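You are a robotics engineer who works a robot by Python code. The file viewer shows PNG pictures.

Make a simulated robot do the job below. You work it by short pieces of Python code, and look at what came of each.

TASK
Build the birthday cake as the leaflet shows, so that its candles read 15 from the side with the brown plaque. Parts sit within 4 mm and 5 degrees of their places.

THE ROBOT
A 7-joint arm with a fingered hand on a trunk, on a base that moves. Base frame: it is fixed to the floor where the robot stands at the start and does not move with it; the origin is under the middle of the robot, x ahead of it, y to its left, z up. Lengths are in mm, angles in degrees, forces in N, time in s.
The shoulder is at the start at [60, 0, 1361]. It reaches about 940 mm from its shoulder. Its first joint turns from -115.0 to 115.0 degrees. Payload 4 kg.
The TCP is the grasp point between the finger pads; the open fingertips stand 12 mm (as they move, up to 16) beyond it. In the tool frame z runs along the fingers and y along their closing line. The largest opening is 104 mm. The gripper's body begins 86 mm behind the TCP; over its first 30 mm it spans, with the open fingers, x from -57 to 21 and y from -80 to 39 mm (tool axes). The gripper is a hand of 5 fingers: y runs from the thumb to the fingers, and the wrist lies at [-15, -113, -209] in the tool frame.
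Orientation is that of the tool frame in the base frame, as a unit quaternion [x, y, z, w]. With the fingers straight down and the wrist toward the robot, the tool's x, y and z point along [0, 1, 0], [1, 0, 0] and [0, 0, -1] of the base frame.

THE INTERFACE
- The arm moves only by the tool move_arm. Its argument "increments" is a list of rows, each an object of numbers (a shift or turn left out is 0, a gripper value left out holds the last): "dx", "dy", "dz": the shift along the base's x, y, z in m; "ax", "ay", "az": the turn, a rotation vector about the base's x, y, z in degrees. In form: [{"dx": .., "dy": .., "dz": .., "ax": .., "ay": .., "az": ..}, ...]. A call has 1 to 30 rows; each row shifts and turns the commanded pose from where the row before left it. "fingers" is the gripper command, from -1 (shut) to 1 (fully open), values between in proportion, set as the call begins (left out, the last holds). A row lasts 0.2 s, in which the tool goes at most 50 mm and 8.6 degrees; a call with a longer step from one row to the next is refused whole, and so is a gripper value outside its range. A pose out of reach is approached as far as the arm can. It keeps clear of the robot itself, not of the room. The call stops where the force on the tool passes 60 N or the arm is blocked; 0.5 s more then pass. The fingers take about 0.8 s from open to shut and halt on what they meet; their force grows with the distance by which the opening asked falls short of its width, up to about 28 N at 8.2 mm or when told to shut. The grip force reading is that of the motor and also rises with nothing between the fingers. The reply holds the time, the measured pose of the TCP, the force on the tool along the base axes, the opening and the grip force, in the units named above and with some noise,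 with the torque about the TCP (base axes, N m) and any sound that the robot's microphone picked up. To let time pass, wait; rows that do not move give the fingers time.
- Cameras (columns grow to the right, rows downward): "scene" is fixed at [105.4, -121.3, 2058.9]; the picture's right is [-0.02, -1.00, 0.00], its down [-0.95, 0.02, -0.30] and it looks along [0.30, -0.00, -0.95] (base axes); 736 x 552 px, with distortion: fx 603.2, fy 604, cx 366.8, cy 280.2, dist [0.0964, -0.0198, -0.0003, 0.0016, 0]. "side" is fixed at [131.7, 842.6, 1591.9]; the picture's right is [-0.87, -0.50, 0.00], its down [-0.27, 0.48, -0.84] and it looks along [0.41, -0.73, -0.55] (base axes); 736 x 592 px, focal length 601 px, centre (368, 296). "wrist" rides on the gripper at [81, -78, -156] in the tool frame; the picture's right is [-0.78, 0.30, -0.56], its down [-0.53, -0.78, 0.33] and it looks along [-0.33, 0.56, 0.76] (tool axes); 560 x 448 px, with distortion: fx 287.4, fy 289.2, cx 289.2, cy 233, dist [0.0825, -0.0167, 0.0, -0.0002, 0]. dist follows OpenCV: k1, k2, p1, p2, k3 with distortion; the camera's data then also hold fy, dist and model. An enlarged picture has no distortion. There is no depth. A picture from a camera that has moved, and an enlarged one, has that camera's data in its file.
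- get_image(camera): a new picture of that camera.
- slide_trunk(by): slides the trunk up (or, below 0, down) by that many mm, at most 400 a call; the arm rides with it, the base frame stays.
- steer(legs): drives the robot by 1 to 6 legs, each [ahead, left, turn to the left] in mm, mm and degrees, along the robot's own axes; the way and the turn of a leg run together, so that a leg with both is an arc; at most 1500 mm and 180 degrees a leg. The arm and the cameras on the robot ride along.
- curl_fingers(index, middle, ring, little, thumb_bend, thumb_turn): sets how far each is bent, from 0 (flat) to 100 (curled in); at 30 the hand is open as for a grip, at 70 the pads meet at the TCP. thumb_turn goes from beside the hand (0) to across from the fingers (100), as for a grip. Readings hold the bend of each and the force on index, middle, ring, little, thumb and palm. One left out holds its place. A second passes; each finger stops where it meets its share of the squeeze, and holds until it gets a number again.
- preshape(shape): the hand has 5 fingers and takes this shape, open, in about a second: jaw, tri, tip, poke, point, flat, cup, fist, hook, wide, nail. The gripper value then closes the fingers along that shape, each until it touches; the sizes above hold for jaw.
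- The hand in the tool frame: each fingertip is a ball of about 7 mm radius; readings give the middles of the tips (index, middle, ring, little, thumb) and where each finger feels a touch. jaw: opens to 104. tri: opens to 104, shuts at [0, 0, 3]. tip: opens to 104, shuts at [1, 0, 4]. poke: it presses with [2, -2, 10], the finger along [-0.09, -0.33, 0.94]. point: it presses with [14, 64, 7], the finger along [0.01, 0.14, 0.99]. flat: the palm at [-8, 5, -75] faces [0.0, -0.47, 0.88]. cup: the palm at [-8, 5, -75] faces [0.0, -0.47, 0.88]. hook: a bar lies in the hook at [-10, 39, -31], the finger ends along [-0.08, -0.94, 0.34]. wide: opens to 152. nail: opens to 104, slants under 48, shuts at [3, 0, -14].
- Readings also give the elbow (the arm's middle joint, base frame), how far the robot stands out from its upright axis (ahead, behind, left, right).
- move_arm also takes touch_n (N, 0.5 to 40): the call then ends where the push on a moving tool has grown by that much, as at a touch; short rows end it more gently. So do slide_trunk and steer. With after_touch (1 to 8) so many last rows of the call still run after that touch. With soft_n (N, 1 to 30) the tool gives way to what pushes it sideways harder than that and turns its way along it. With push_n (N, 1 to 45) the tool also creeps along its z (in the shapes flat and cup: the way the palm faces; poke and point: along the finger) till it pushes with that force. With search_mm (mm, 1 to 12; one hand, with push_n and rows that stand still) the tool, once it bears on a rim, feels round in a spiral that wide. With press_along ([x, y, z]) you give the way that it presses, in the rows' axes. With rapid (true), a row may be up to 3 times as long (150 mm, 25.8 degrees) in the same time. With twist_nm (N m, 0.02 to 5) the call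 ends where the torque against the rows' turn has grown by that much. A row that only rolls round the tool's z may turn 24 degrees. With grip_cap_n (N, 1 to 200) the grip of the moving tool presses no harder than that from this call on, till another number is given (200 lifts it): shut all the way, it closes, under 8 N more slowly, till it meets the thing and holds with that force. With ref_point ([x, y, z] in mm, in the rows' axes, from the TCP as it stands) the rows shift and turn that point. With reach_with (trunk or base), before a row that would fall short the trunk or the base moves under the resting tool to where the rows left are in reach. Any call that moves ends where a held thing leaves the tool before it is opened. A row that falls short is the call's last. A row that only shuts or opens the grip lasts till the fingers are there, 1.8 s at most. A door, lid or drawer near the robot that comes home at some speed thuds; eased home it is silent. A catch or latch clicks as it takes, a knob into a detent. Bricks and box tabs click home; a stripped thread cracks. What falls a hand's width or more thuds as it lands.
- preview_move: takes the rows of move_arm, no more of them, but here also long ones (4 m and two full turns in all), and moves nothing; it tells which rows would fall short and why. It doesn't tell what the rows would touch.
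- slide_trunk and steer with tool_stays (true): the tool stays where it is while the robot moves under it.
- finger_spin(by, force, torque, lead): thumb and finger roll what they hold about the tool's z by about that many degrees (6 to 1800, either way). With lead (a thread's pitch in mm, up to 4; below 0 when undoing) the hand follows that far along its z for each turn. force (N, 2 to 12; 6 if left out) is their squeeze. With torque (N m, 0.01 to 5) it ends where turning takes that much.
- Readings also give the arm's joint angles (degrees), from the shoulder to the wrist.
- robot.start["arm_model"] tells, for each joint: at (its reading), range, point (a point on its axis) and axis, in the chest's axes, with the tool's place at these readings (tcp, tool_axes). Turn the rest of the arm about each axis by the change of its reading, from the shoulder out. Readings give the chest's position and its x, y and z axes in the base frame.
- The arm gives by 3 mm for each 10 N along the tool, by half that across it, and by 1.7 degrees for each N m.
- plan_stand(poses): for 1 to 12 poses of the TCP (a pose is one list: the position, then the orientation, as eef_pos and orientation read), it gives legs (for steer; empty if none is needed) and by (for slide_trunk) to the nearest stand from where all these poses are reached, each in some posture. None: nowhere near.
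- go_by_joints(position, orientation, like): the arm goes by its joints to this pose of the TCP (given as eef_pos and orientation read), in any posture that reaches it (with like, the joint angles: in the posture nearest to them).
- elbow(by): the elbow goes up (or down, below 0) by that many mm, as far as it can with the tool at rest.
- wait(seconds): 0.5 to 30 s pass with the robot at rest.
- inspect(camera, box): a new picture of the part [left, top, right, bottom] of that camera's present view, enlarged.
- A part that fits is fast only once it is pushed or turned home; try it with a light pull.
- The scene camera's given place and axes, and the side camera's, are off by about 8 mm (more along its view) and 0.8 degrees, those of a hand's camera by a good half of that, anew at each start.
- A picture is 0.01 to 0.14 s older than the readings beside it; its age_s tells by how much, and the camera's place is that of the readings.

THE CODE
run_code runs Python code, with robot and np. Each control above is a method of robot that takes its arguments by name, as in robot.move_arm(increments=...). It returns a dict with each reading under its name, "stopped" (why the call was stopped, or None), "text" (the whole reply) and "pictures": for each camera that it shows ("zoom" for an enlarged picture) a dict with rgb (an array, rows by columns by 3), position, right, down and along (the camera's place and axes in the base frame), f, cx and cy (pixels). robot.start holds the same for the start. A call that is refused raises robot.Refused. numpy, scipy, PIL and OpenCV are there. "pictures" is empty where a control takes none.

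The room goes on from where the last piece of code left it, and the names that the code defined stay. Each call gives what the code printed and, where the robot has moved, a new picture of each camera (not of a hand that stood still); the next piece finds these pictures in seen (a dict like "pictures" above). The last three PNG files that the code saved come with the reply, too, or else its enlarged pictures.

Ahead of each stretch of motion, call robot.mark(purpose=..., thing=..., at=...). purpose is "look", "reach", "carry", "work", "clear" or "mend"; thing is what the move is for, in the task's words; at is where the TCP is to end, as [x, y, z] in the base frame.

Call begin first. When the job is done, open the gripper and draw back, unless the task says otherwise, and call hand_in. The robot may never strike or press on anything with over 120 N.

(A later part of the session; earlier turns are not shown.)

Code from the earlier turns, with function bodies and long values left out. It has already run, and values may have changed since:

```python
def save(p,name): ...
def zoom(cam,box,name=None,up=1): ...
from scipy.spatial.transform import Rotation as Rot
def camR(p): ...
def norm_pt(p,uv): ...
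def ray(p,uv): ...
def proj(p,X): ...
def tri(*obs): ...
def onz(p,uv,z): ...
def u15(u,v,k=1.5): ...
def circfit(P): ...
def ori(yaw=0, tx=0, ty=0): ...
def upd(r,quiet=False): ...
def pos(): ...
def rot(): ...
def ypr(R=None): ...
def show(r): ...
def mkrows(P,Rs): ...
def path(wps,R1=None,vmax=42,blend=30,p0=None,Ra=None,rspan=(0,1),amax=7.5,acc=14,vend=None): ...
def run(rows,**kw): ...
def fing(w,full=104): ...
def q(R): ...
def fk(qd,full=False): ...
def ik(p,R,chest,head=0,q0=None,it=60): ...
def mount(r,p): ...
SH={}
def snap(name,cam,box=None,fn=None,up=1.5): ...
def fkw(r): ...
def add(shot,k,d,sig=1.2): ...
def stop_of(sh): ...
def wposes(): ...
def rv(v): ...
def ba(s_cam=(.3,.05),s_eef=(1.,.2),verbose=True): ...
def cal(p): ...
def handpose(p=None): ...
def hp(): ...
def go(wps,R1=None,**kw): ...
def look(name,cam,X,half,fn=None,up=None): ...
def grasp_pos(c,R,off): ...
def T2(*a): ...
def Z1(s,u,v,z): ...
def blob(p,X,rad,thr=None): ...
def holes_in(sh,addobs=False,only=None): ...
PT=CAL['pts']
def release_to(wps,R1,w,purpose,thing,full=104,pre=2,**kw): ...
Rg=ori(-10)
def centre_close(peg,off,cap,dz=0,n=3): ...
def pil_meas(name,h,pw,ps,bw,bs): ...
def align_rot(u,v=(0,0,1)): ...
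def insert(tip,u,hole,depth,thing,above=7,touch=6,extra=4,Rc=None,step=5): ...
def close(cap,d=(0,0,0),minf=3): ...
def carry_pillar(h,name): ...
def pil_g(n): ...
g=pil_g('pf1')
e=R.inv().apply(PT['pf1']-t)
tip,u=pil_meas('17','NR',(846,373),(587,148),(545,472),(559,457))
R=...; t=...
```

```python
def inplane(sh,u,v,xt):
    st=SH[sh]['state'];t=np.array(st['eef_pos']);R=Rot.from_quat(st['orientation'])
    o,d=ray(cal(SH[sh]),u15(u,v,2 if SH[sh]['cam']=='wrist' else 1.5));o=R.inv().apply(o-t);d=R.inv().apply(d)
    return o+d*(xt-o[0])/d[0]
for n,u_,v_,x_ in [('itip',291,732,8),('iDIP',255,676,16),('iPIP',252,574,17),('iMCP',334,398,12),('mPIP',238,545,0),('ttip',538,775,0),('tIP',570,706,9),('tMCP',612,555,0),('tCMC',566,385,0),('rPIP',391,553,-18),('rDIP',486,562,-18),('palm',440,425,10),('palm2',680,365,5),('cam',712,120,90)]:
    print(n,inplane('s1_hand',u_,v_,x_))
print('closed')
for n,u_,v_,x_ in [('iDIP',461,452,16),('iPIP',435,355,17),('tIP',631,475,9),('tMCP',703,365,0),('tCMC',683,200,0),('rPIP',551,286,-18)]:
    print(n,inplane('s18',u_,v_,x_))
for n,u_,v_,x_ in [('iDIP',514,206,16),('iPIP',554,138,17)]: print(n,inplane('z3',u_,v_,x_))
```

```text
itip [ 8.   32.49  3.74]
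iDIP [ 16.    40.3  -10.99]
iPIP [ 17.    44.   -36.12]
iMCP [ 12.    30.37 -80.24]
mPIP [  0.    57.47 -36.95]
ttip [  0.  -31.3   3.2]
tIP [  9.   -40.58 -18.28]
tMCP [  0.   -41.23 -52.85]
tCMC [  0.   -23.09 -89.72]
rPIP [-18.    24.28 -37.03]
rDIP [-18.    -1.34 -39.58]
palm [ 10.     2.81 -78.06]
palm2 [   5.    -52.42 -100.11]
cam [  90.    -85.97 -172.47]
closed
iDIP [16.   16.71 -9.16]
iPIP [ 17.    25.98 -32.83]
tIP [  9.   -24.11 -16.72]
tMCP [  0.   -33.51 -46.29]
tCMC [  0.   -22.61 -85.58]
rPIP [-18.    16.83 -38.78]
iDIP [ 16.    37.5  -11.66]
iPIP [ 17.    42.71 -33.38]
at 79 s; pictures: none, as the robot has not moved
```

```python
def hand_model(w=50):
    k=(w-50)/2
    ch=[[(8,32+k,4,7),(8,40+.95*k,-11,9),(9,44+.7*k,-36,10),(12,30,-80,11)],
        [(-9,32+k,4,7),(-9,44+.95*k,-10,9),(-9,52+.7*k,-36,10),(-7,34,-82,11)],
        [(-26,28,-80,11),(-26,23,-37,10),(-25,-2,-39,9),(-25,-7,-55,7)],
        [(-46,18,-82,11),(-43,15,-46,10),(-39,-5,-48,9),(-37,-8,-63,7)],
        [(0,-33-k,3,7),(0,-41-.85*k,-18,10.5),(0,-42-.45*k,-51,13),(0,-34-.2*k,-70,17),(0,-24,-90,14)],
        [(10,25,-88,12),(5,-55,-115,16)],[(-15,25,-88,12),(-15,-55,-115,16)],[(-44,15,-88,13),(-35,-55,-115,16)],
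        [(-15,-60,-135,38),(-15,-113,-209,50)],[(-15,-80,-165,12),(90,-86,-170,26)]]
    P=[]
    for c in ch:
        c=np.array(c,float)
        for a,b in zip(c[:-1],c[1:]):
            for s in np.linspace(0,1,9): P.append(a+(b-a)*s)
    return np.array(P)
def cyl_d(P,c,r,z0,z1):
    dr=np.linalg.norm(P[:,:2]-np.array(c)[:2],axis=1)-r;dz=np.maximum(z0-P[:,2],P[:,2]-z1)
    return np.where((dr>0)|(dz>0),np.hypot(np.maximum(dr,0),np.maximum(dz,0)),np.maximum(dr,dz))
def pil_cyls(): 
    o=[]
    for n in ('FL','FR','NL','NR'): o+=[(PT[n],10,935,1001),(PT[n],13,1001,1005.5),(PT[n],5,1005,1016),(PT[n],13,935,941)]
    return o
def clear(t,R,cyls,w=50,ups=(0,10,20,30,40,50,60)):
    H=hand_model(w);m=1e9
    for u_ in ups:
        P=R.apply(H[:,:3])+t+[0,0,u_]
        for c in cyls: m=min(m,(cyl_d(P,*c)-H[:,3]).min())
    return m
yaws=np.arange(-130,131,10)
print('yaw',yaws)
for h in 'FNLR':
    print(h,np.array([clear(PT[h]+[0,0,16.5],ori(y),pil_cyls(),50) for y in yaws]).round(0).astype(int))
cand=[((372,-456),7,860,925),((372,-470),7,860,938),((371,-484),7,860,925),((368,-538),7,860,925),((367,-548),7,860,938)]
for n in ('ro1','ro2','ro3','ro4'):
    oth=[(PT[m],18,869,895) for m in ('ro1','ro2','ro3','ro4') if m!=n]
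    print(n,np.array([clear(PT[n]+[0,0,-10],ori(y),cand+oth,52) for y in yaws]).round(0).astype(int))
```

```text
yaw [-130 -120 -110 -100  -90  -80  -70  -60  -50  -40  -30  -20  -10    0   10   20   30   40   50   60   70   80   90  100  110  120  130]
F [-12 -10  -2   2   1  -6  -8  -6  -7  -6  -2   4  11  13   6   0  -5  -7  -5  -1   6  12   9   2  -3  -6  -7]
N [ -5  -1   6  12   9   2  -4  -6  -7 -12 -11  -4   3   1  -4  -8  -7  -9 -12 -10  -2   2   1  -6  -8  -6  -7]
L [-12 -11  -4   3   1  -4  -8  -7  -9 -12 -10  -2   2   1  -6  -8  -6  -7  -6  -2   4  11  13   6   0  -5  -7]
R [ -6  -2   4  11  13   7   0  -5  -7  -5   0   6  12   9   2  -3  -6  -7 -12 -11  -4   3   1  -4  -8  -7  -9]
ro1 [ 8  3  0 -1 -4 -5 -2  4 11 19 22 24 27 28 29 26 24 22 15  9  4  1  1  3  7 13 20]
ro2 [ 8  3  0  0 -4 -5 -2  4 11 16 12  9  6  6  8 10 15 15  8  3  0 -1 -4 -5 -2  4 11]
ro3 [ 8  3  0  0 -3 -5 -2  4 11 19 15  9  6  6  7 10 16 15  8  3  0  0 -4 -5 -2  4 11]
ro4 [15  9  4  1  1  3  7 13 20 27 31 35 41 42 36 29 22 15  8  3  0  0 -3 -5 -2  4 11]
at 79 s; pictures: none, as the robot has not moved
```

```python
def rose_g(n,R): return grasp_pos([PT[n][0],PT[n][1],886.],R,[-0.5,-0.3,0])
Rr=ori(-38);g=rose_g('ro1',Rr);t,R=handpose()
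r=release_to([t+[0,0,65],g+[0,40,150],g+[0,0,70],g+[0,0,6]],Rr,53,'reach','pink rose',old='pillar',blend=[35,60,30],vend=6,rspan=(.15,.85))
t,R=hp();print(R.inv().apply(PT['ro1']-t),r['joint angles'])
look('w19','wrist',g,50,'a.png');_=look('s19','side',g+[0,0,15],70,'b.png')
```

```text
t 81.0 pos [450.8, -138.1, 994.5] rpy [ -2.22  -2.47 -10.02] F [-0.1, 0.1, 0.8] T [0.03, -0.02, 0.01] w 53.6 gf 0.2 ff [0.0, 0.1, 0.1, 0.0, 0.0, 0.1] STOP None
    ['mean force: [-0.16, 0.25, 0.35]', "joints allow a turn about the tool's z of: [200.0, -360.0]"]
t 85.4 pos [441.5, -407.7, 894.0] rpy [  0.     0.   -37.79] F [0.4, 0.2, 0.2] T [0.0, -0.03, 0.0] w 53.6 gf 0.1 ff [0.0, 0.0, 0.1, 0.0, 0.0, 0.0] STOP None
    ["joints allow a turn about the tool's z of: [200.0, -350.0]"]
   hand by camera [ 444.48 -407.24  894.08] [ -0.11  -0.08 -37.89] minus eef [2.98 0.46 0.08]
[-1.76  0.29 -1.01] [49.6, 58.4, 28.1, 122.7, -148.2, 42.5, 143.4]
at 85 s; pictures: scene, wrist, side, a.png, b.png
```

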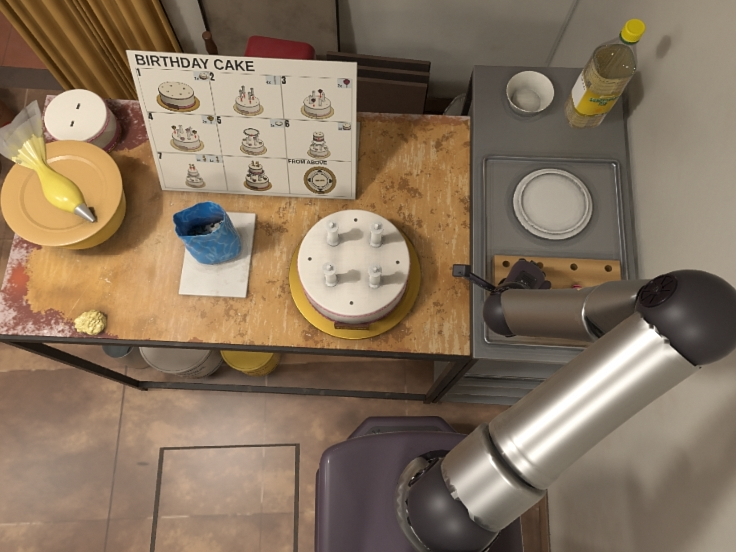

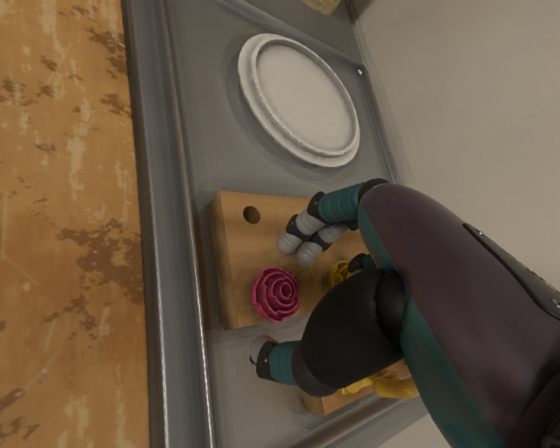

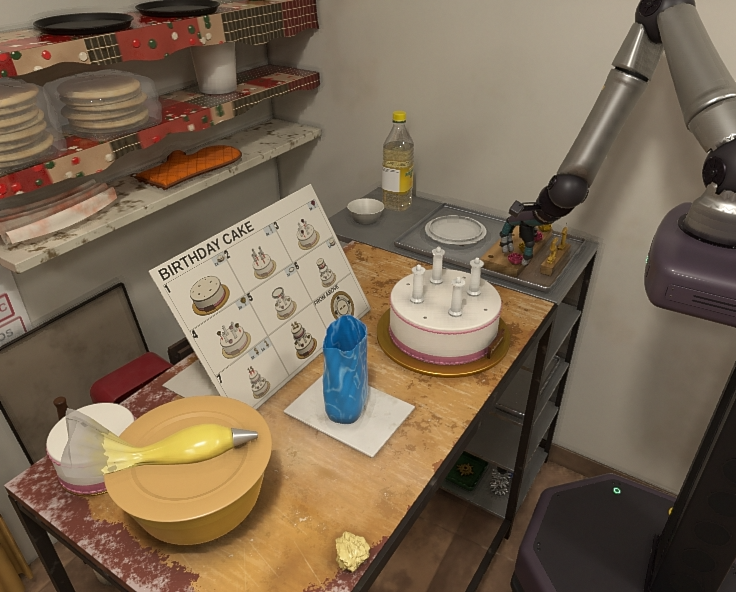

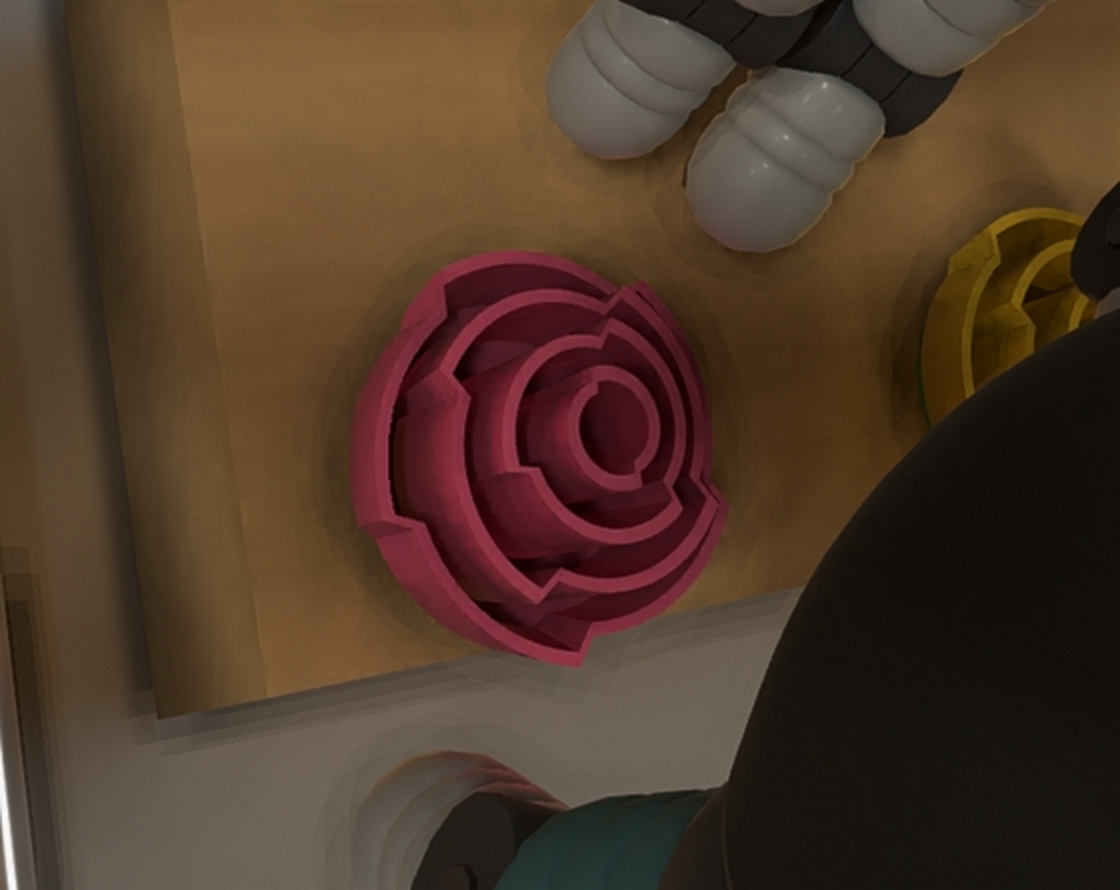

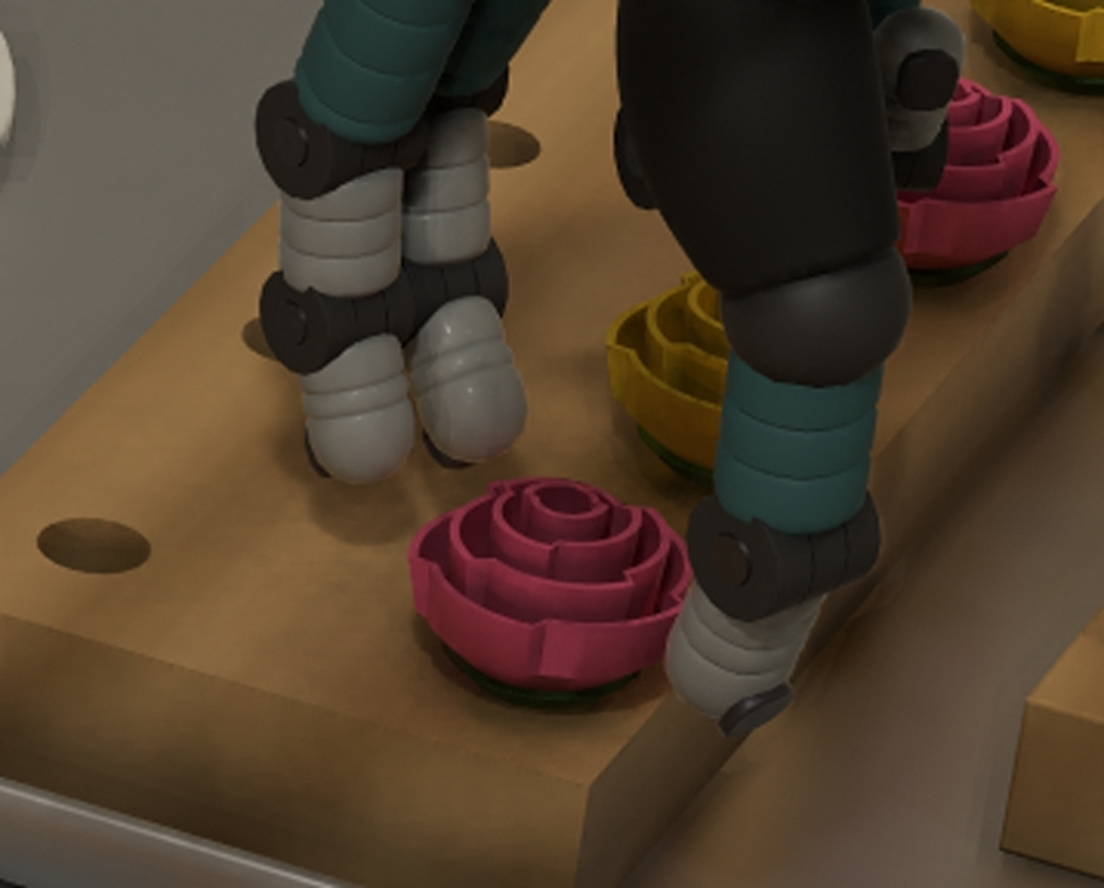

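```python
ro=Z1('w19',615,427,PT['ro1'][2]);print(ro-PT['ro1'],R.inv().apply(ro-t))
print(Z1('w19',268,697,PT['kNL'][2])-PT['kNL'])
tips=np.array(r['fingertips'])
for i,uv in ((0,(360,430)),(1,(474,410))):
    print(i,(proj(cal(SH['s19']),t+R.apply(tips[i]))+.5)*1.5-.5,(proj(cal(SH['s19']),pos()+rot().apply(tips[i]))+.5)*1.5-.5,uv)
print(robot.preview_move(increments=path([t+[0,0,80],PT['N']+[-20,-120,90],PT['N']+[0,0,55]],ori(-96),p0=t,Ra=R))['text'])
```

```text
[1.57 0.51 0.  ] [-0.4   1.23 -1.01]
[1.74 0.42 0.  ]
0 [347.63 429.81] [370.34 434.69] (360, 430)
1 [452.39 401.97] [474.89 406.96] (474, 410)
every row is in reach
fingertips at the last pose, as now bent (base frame): [[412.0, -131.0, 985.0], [394.0, -129.0, 985.0], [382.0, -87.0, 1044.0], [370.0, -85.0, 1051.0], [409.0, -61.0, 986.0]]
at 85 s; pictures: scene, wrist, side
```

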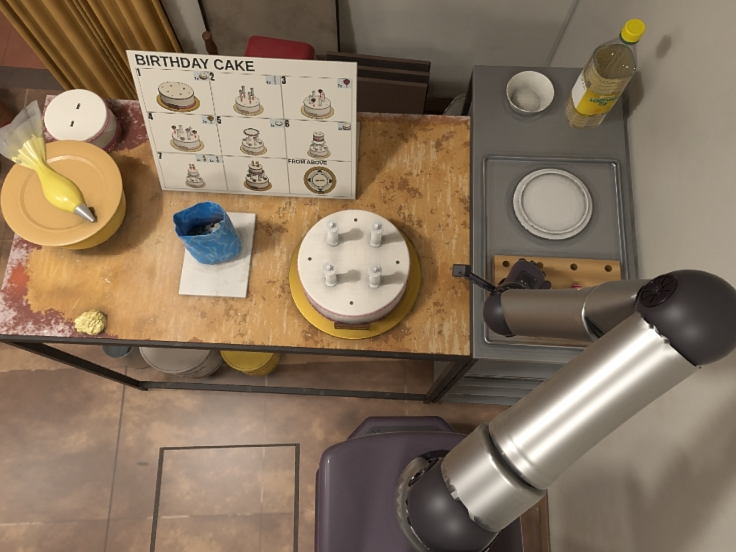

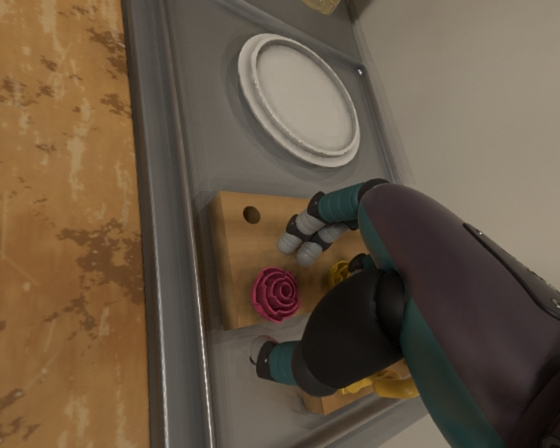

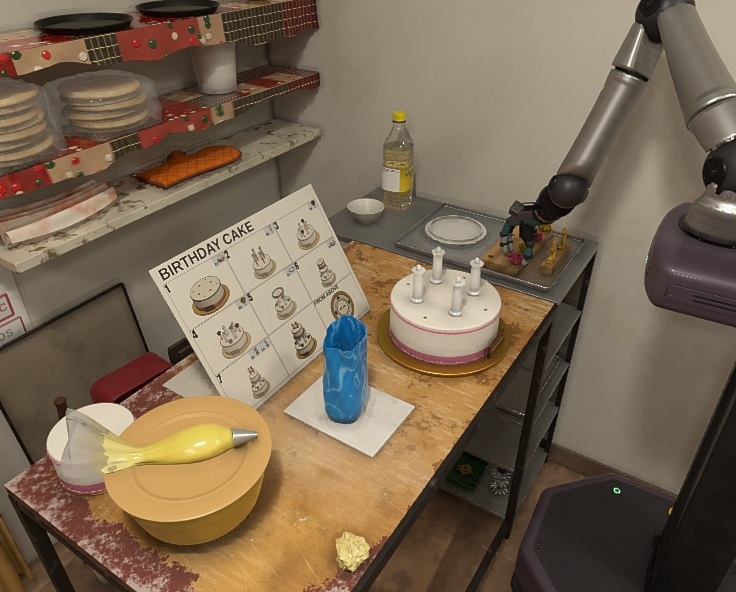

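```python
d=R.apply([0,1.0,0])
r=run([dict(dx=d[0]/2000,dy=d[1]/2000,dz=-.0043)]*2)
t,R=hp();look('w20a','wrist',t,50)
r=close(9)
t,R=hp();look('w20','wrist',t,50,'a.png')
if r['finger forces'][4]>2:
    robot.mark(purpose='carry',thing='pink rose',at=list(map(float,PT['N']+[0,0,16.5])))
    r=run([dict(dz=.008),dict(dz=.014),dict(dz=.018),dict(dz=.012)]);print(r['fingertips'])
    t,R=hp();look('w21','wrist',t+[0,0,-15],50,'b.png');_=look('s21','side',t+[0,0,-15],60,'c.png')
```

```text
t 86.3 pos [443.8, -408.8, 884.9] rpy [  0.     0.   -37.79] F [0.3, 0.0, 0.4] T [-0.01, 0.01, -0.03] w 53.6 gf 0.0 ff [0.0, 0.0, 0.0, 0.0, 0.0, 0.1] STOP None
    ["joints allow a turn about the tool's z of: [200.0, -350.0]"]
   hand by camera [ 444.45 -407.65  883.27] [ -0.05  -0.06 -37.78] minus eef [ 0.65  1.15 -1.63]
t 88.7 pos [443.9, -408.7, 884.7] rpy [  0.     0.   -37.79] F [-0.7, -0.1, 0.1] T [0.02, 0.02, -0.02] w 27.6 gf 6.4 ff [2.2, 4.2, 0.0, 0.0, 6.3, 0.1] STOP None
    ['mean force: [-0.05, -0.02, 0.22]', 'touch: [[7.3, 13.8, 2.3], [-8.8, 14.4, 3.1], -, -, [-1.1, -18.2, 2.3]]', "joints allow a turn about the tool's z of: [200.0, -350.0]"]
[[9.4, 19.4, 3.8], [-9.5, 18.8, 3.6], [-25.9, -6.0, -62.2], [-35.4, -7.0, -68.2], [-0.3, -22.9, 3.1]]
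   hand by camera [ 444.46 -407.65  883.07] [ -0.04  -0.07 -37.8 ] minus eef [ 0.56  1.05 -1.63]
t 90.0 pos [443.3, -408.8, 933.8] rpy [  0.     0.   -37.79] F [0.2, 0.2, -0.8] T [0.05, 0.0, 0.0] w 27.6 gf 6.8 ff [2.1, 4.3, 0.0, 0.1, 6.3, 0.0] STOP None
    ['touch: [[7.3, 13.5, 3.0], [-8.9, 13.7, 2.9], -, -, [-1.1, -17.7, 2.0]]', "joints allow a turn about the tool's z of: [200.0, -350.0]"]
[[9.4, 19.4, 3.8], [-9.5, 18.8, 3.6], [-25.0, -5.6, -65.1], [-36.9, -4.6, -69.7], [-0.3, -22.9, 3.1]]
   hand by camera [ 446.4  -405.82  934.36] [ -0.03   0.01 -37.85] minus eef [3.1  2.98 0.56]
at 90 s; pictures: scene, wrist, side, a.png, b.png, c.png
```

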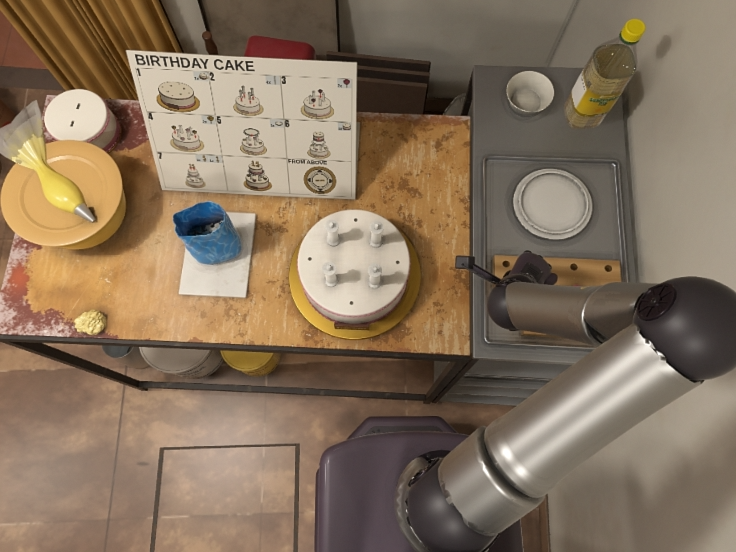

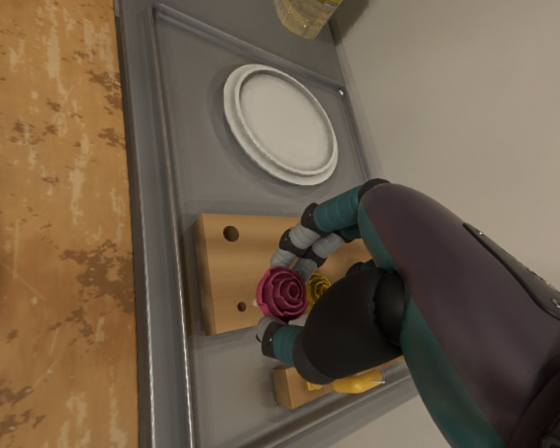

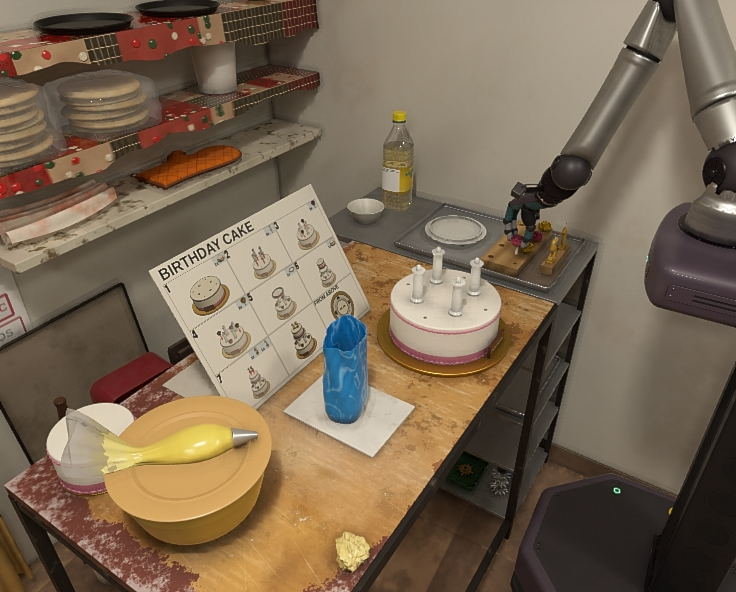

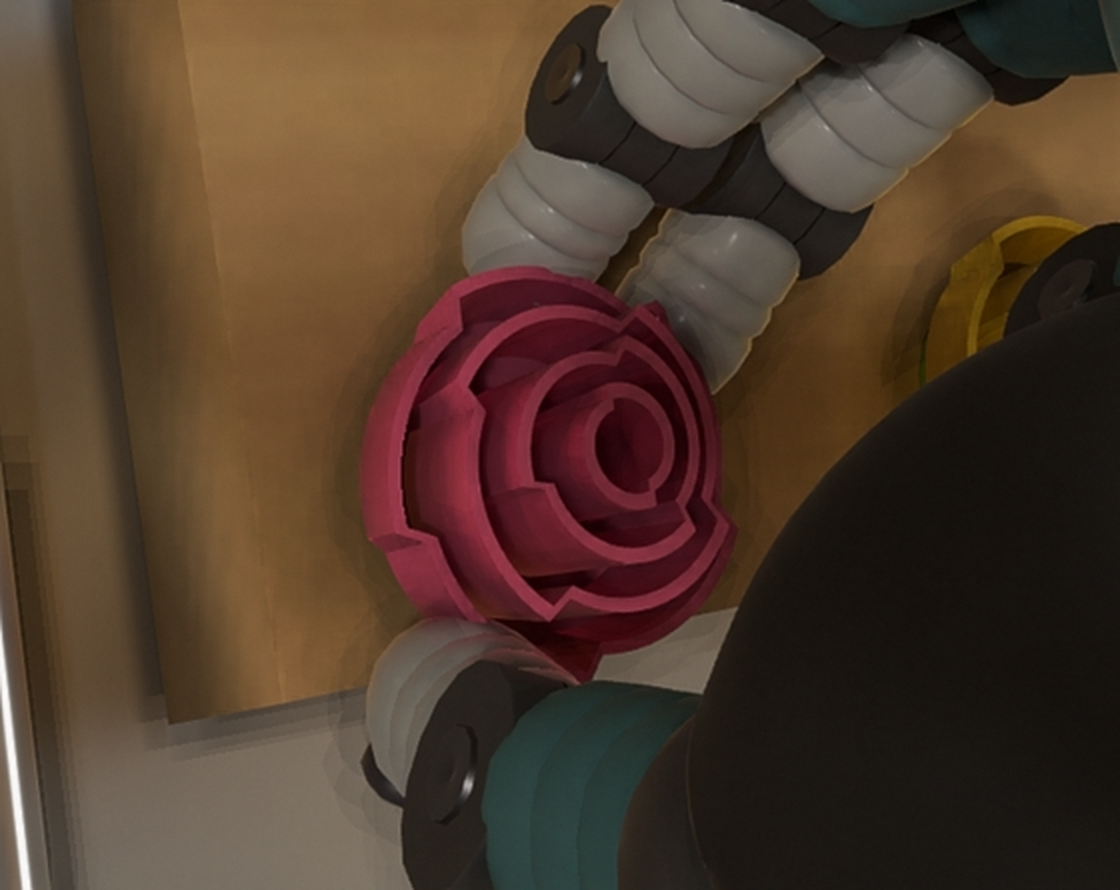

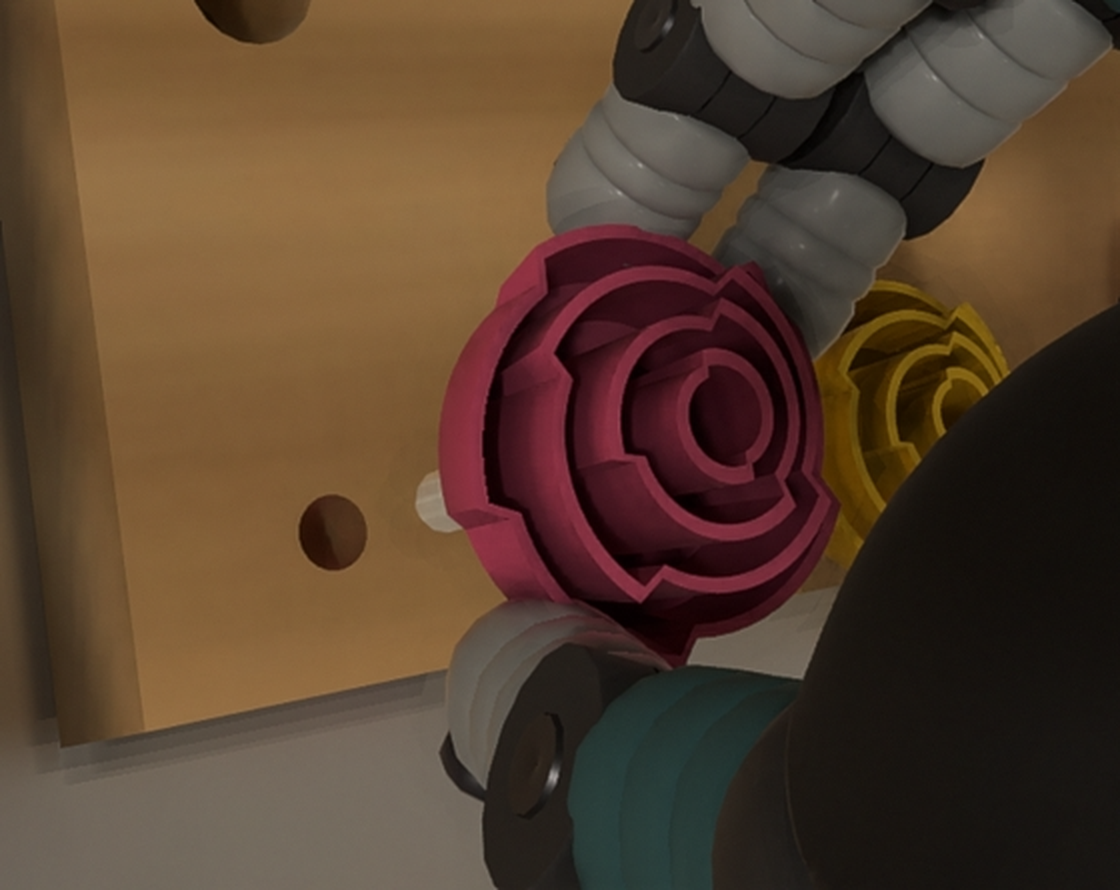

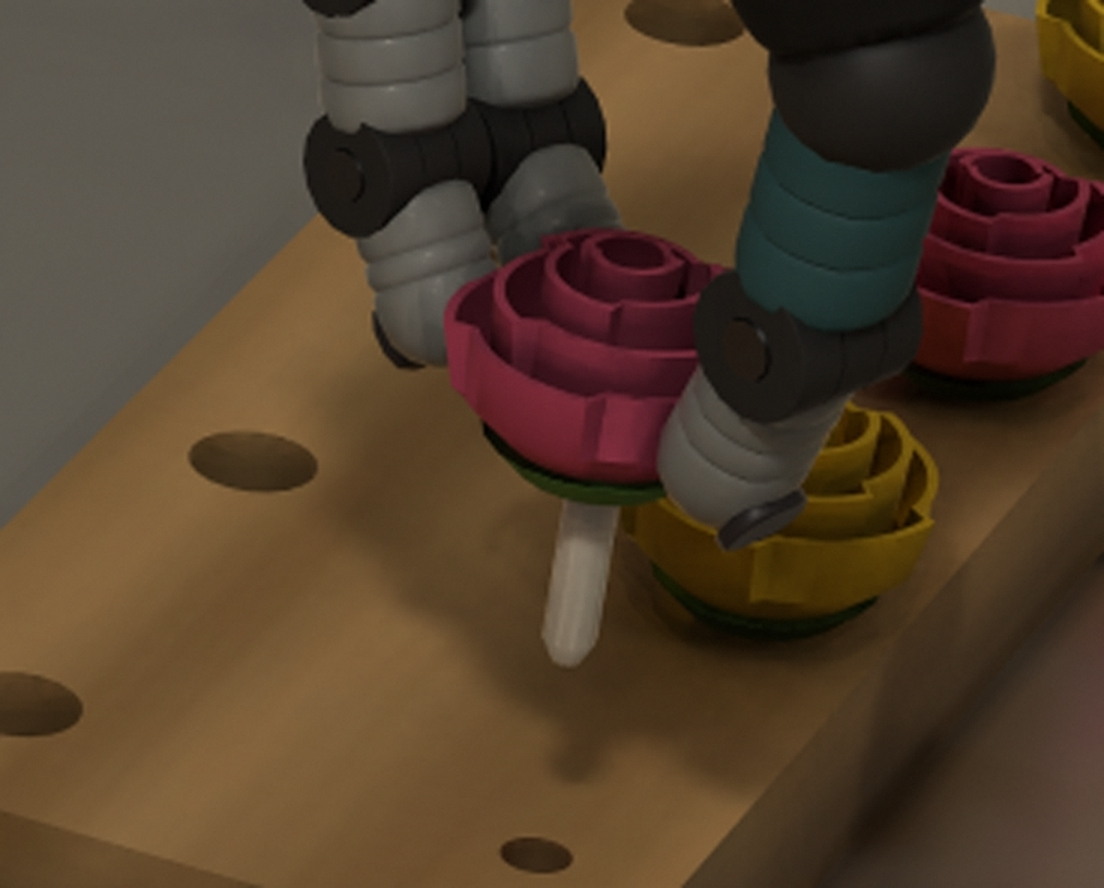

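```python
OFF={}
_cal0=cal
def cal(p):
    if p.get('caled'): return p
    q_=_cal0(p)
    if p['cam']=='wrist' and p['state']['time'] in OFF: q_['position']=q_['position']+OFF[p['state']['time']]
    return q_
def register(obs,up=2):
    """obs: (shot,X,(u,v)); finds the shift of the hand at this stop"""
    st=SH[obs[0][0]]['state'];OFF.pop(st['time'],None)
    t0,_=handpose(SH[obs[0][0]]);pri=(np.array(st['eef_pos'])-t0)*.45
    A=np.eye(3)/1.0**2;b=pri/1.0**2
    for sh,X,uv in obs:
        o,d=ray(cal(SH[sh]),u15(*uv,up));M=(np.eye(3)-np.outer(d,d))/.3**2;A+=M;b+=M@(np.array(X)-o)
    OFF[st['time']]=np.linalg.solve(A,b);print('   hand shift',OFF[st['time']],'prior',pri,'res',[np.linalg.norm(np.cross(np.array(X)-ray(cal(SH[sh]),u15(*uv,up))[0],ray(cal(SH[sh]),u15(*uv,up))[1])).round(2) for sh,X,uv in obs])
rh=Z1('s21',536,855,PT['kNL'][2]);print(rh,PT['ro1'],PT['kNL'])
register([('w21',np.r_[PT['ro1'][:2],PT['kNL'][2]],(333,532)),('w21',PT['kNL'],(145,730))])
t,R=hp()
a,e=T2(('w21',727,416),('s21',633,252));b,e2=T2(('w21',432,503),('s21',568,661));u=(a-b)/np.linalg.norm(a-b)
print(a,e,b,e2,np.degrees(u[:2]),np.linalg.norm(a-b));print(R.inv().apply(a-t),R.inv().apply(b-t))
```

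```text
[ 443.53 -408.61  868.73] [ 443.63 -408.81  895.1 ] [ 428.96 -384.87  868.73]
   hand shift [-2.68 -1.72 -0.03] prior [-1.4  -1.34 -0.25] res [np.float64(0.06), np.float64(0.18)]
   hand by camera [ 443.72 -407.54  934.32] [ -0.03   0.01 -37.85] minus eef [0.42 1.26 0.52]
[ 442.61 -407.43  944.66] [0. 0.] [ 443.07 -407.45  894.09] [0.12 0.12] [-0.53  0.02] 50.57671422942439
[ -0.61  -0.95 -10.34] [-0.31 -0.56 40.23]
at 90 s; pictures: none, as the robot has not moved
```

```python
def path_poses(rows,t,R):
    out=[]
    for w in rows:
        t=t+1000*np.array([w.get('dx',0),w.get('dy',0),w.get('dz',0)]);R=Rot.from_rotvec([w.get('ax',0),w.get('ay',0),w.get('az',0)],degrees=True)*R;out.append((t,R))
    return out
CAKE_C=(PT['FL']+PT['FR']+PT['NL']+PT['NR'])/4
def path_clear(rows,t,R,cyls,w,extra=None):
    H=hand_model(w)
    if extra is not None: H=np.r_[H,extra]
    o=[];ps=[(t,R)]+path_poses(rows,t,R)
    for (ta,Ra),(tb,Rb) in zip(ps[:-1],ps[1:]):
        m=1e9
        for s in (.33,.66,1):
            Rm=Rot.from_rotvec((Rb*Ra.inv()).as_rotvec()*s)*Ra;P=Rm.apply(H[:,:3])+ta+(tb-ta)*s
            m=min([m]+[(cyl_d(P,*c)-H[:,3]).min() for c in cyls])
        o.append(m)
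    return np.array(o).round(0)
OBST=pil_cyls()+[(CAKE_C,110,840,935.3)]+cand
ROSE=np.array([(0,0,3,18),(0,0,25,4),(0,0,37,3)],float)
tipT=R.inv().apply(b-t);uT=R.inv().apply(u)
Rp=ori(-96);tg=grasp_pos(PT['N']+[0,0,13],Rp,tipT)
rows=path([t+[-5,20,75],tg+[-25,-90,35],tg+[-8,0,22],tg],Rp,p0=t,Ra=R,blend=[50,50,15],rspan=(.1,.8),vend=8)
print(len(rows),path_clear(rows,t,R,OBST,30,ROSE));print(robot.preview_move(increments=rows)['text'])
```

```text
15 [ 59.  65.  76.  96. 119. 108.  86.  68.  51.  35.  26.  26.  23.  17.  13.]
every row is in reach
fingertips at the last pose, as now bent (base frame): [[415.0, -117.0, 986.0], [397.0, -115.0, 986.0], [384.0, -90.0, 1055.0], [372.0, -89.0, 1060.0], [411.0, -75.0, 987.0]]
at 90 s; pictures: scene, wrist, side
```

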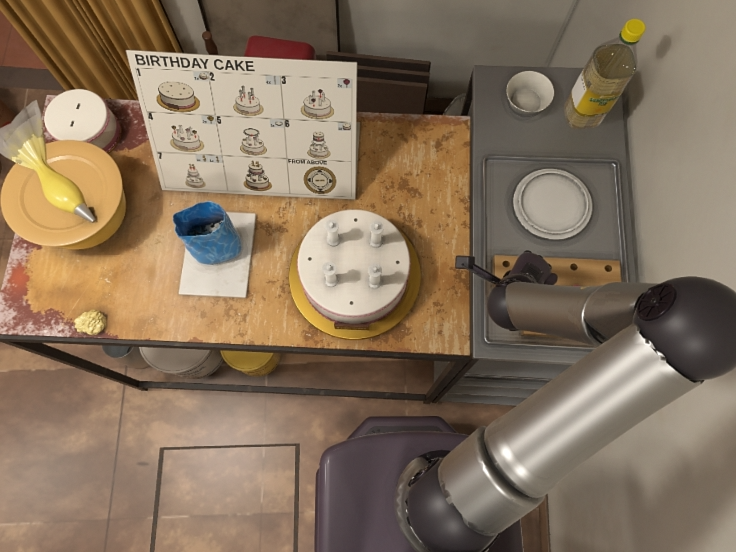

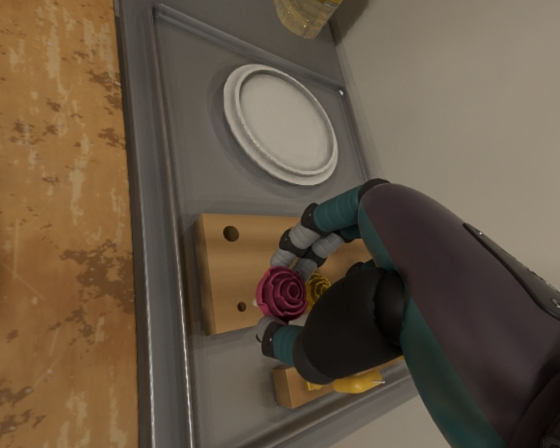

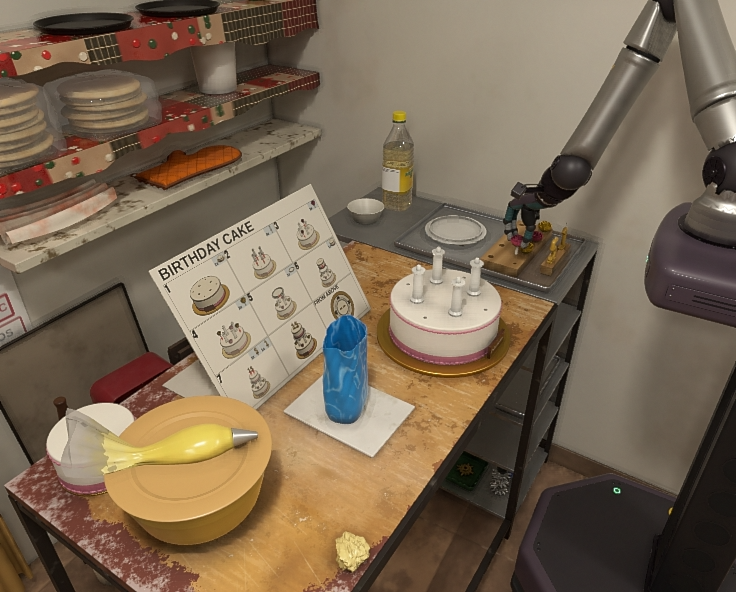

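```python
robot.mark(purpose='carry',thing='pink rose',at=list(map(float,tg)))
r=run(rows);print(r['joint angles'])
t,R=hp();look('w22','wrist',t+[0,0,-25],60,'a.png');_=look('s22','side',t+[0,0,-20],70,'b.png');_=look('z22','scene',t+[0,0,-20],90,'c.png')
```

```text
t 93.8 pos [407.2, -96.3, 990.7] rpy [ -0.1   -0.23 -95.84] F [0.4, -0.3, 0.4] T [-0.01, 0.02, 0.01] w 26.9 gf 9.6 ff [3.0, 5.7, 0.0, 0.1, 8.4, 0.0] STOP None
    ['touch: [[7.1, 13.5, 2.8], [-7.3, 14.8, 2.8], -, -, [-1.1, -17.5, 2.3]]', "joints allow a turn about the tool's z of: [110.0, -360.0]"]
[-6.8, 50.3, 37.5, 105.2, -54.0, 77.3, 170.9]
   hand by camera [411.75 -99.12 989.79] [ -0.07  -0.28 -95.88] minus eef [ 4.55 -2.82 -0.91]
at 94 s; pictures: scene, wrist, side, a.png, b.png, c.png
```

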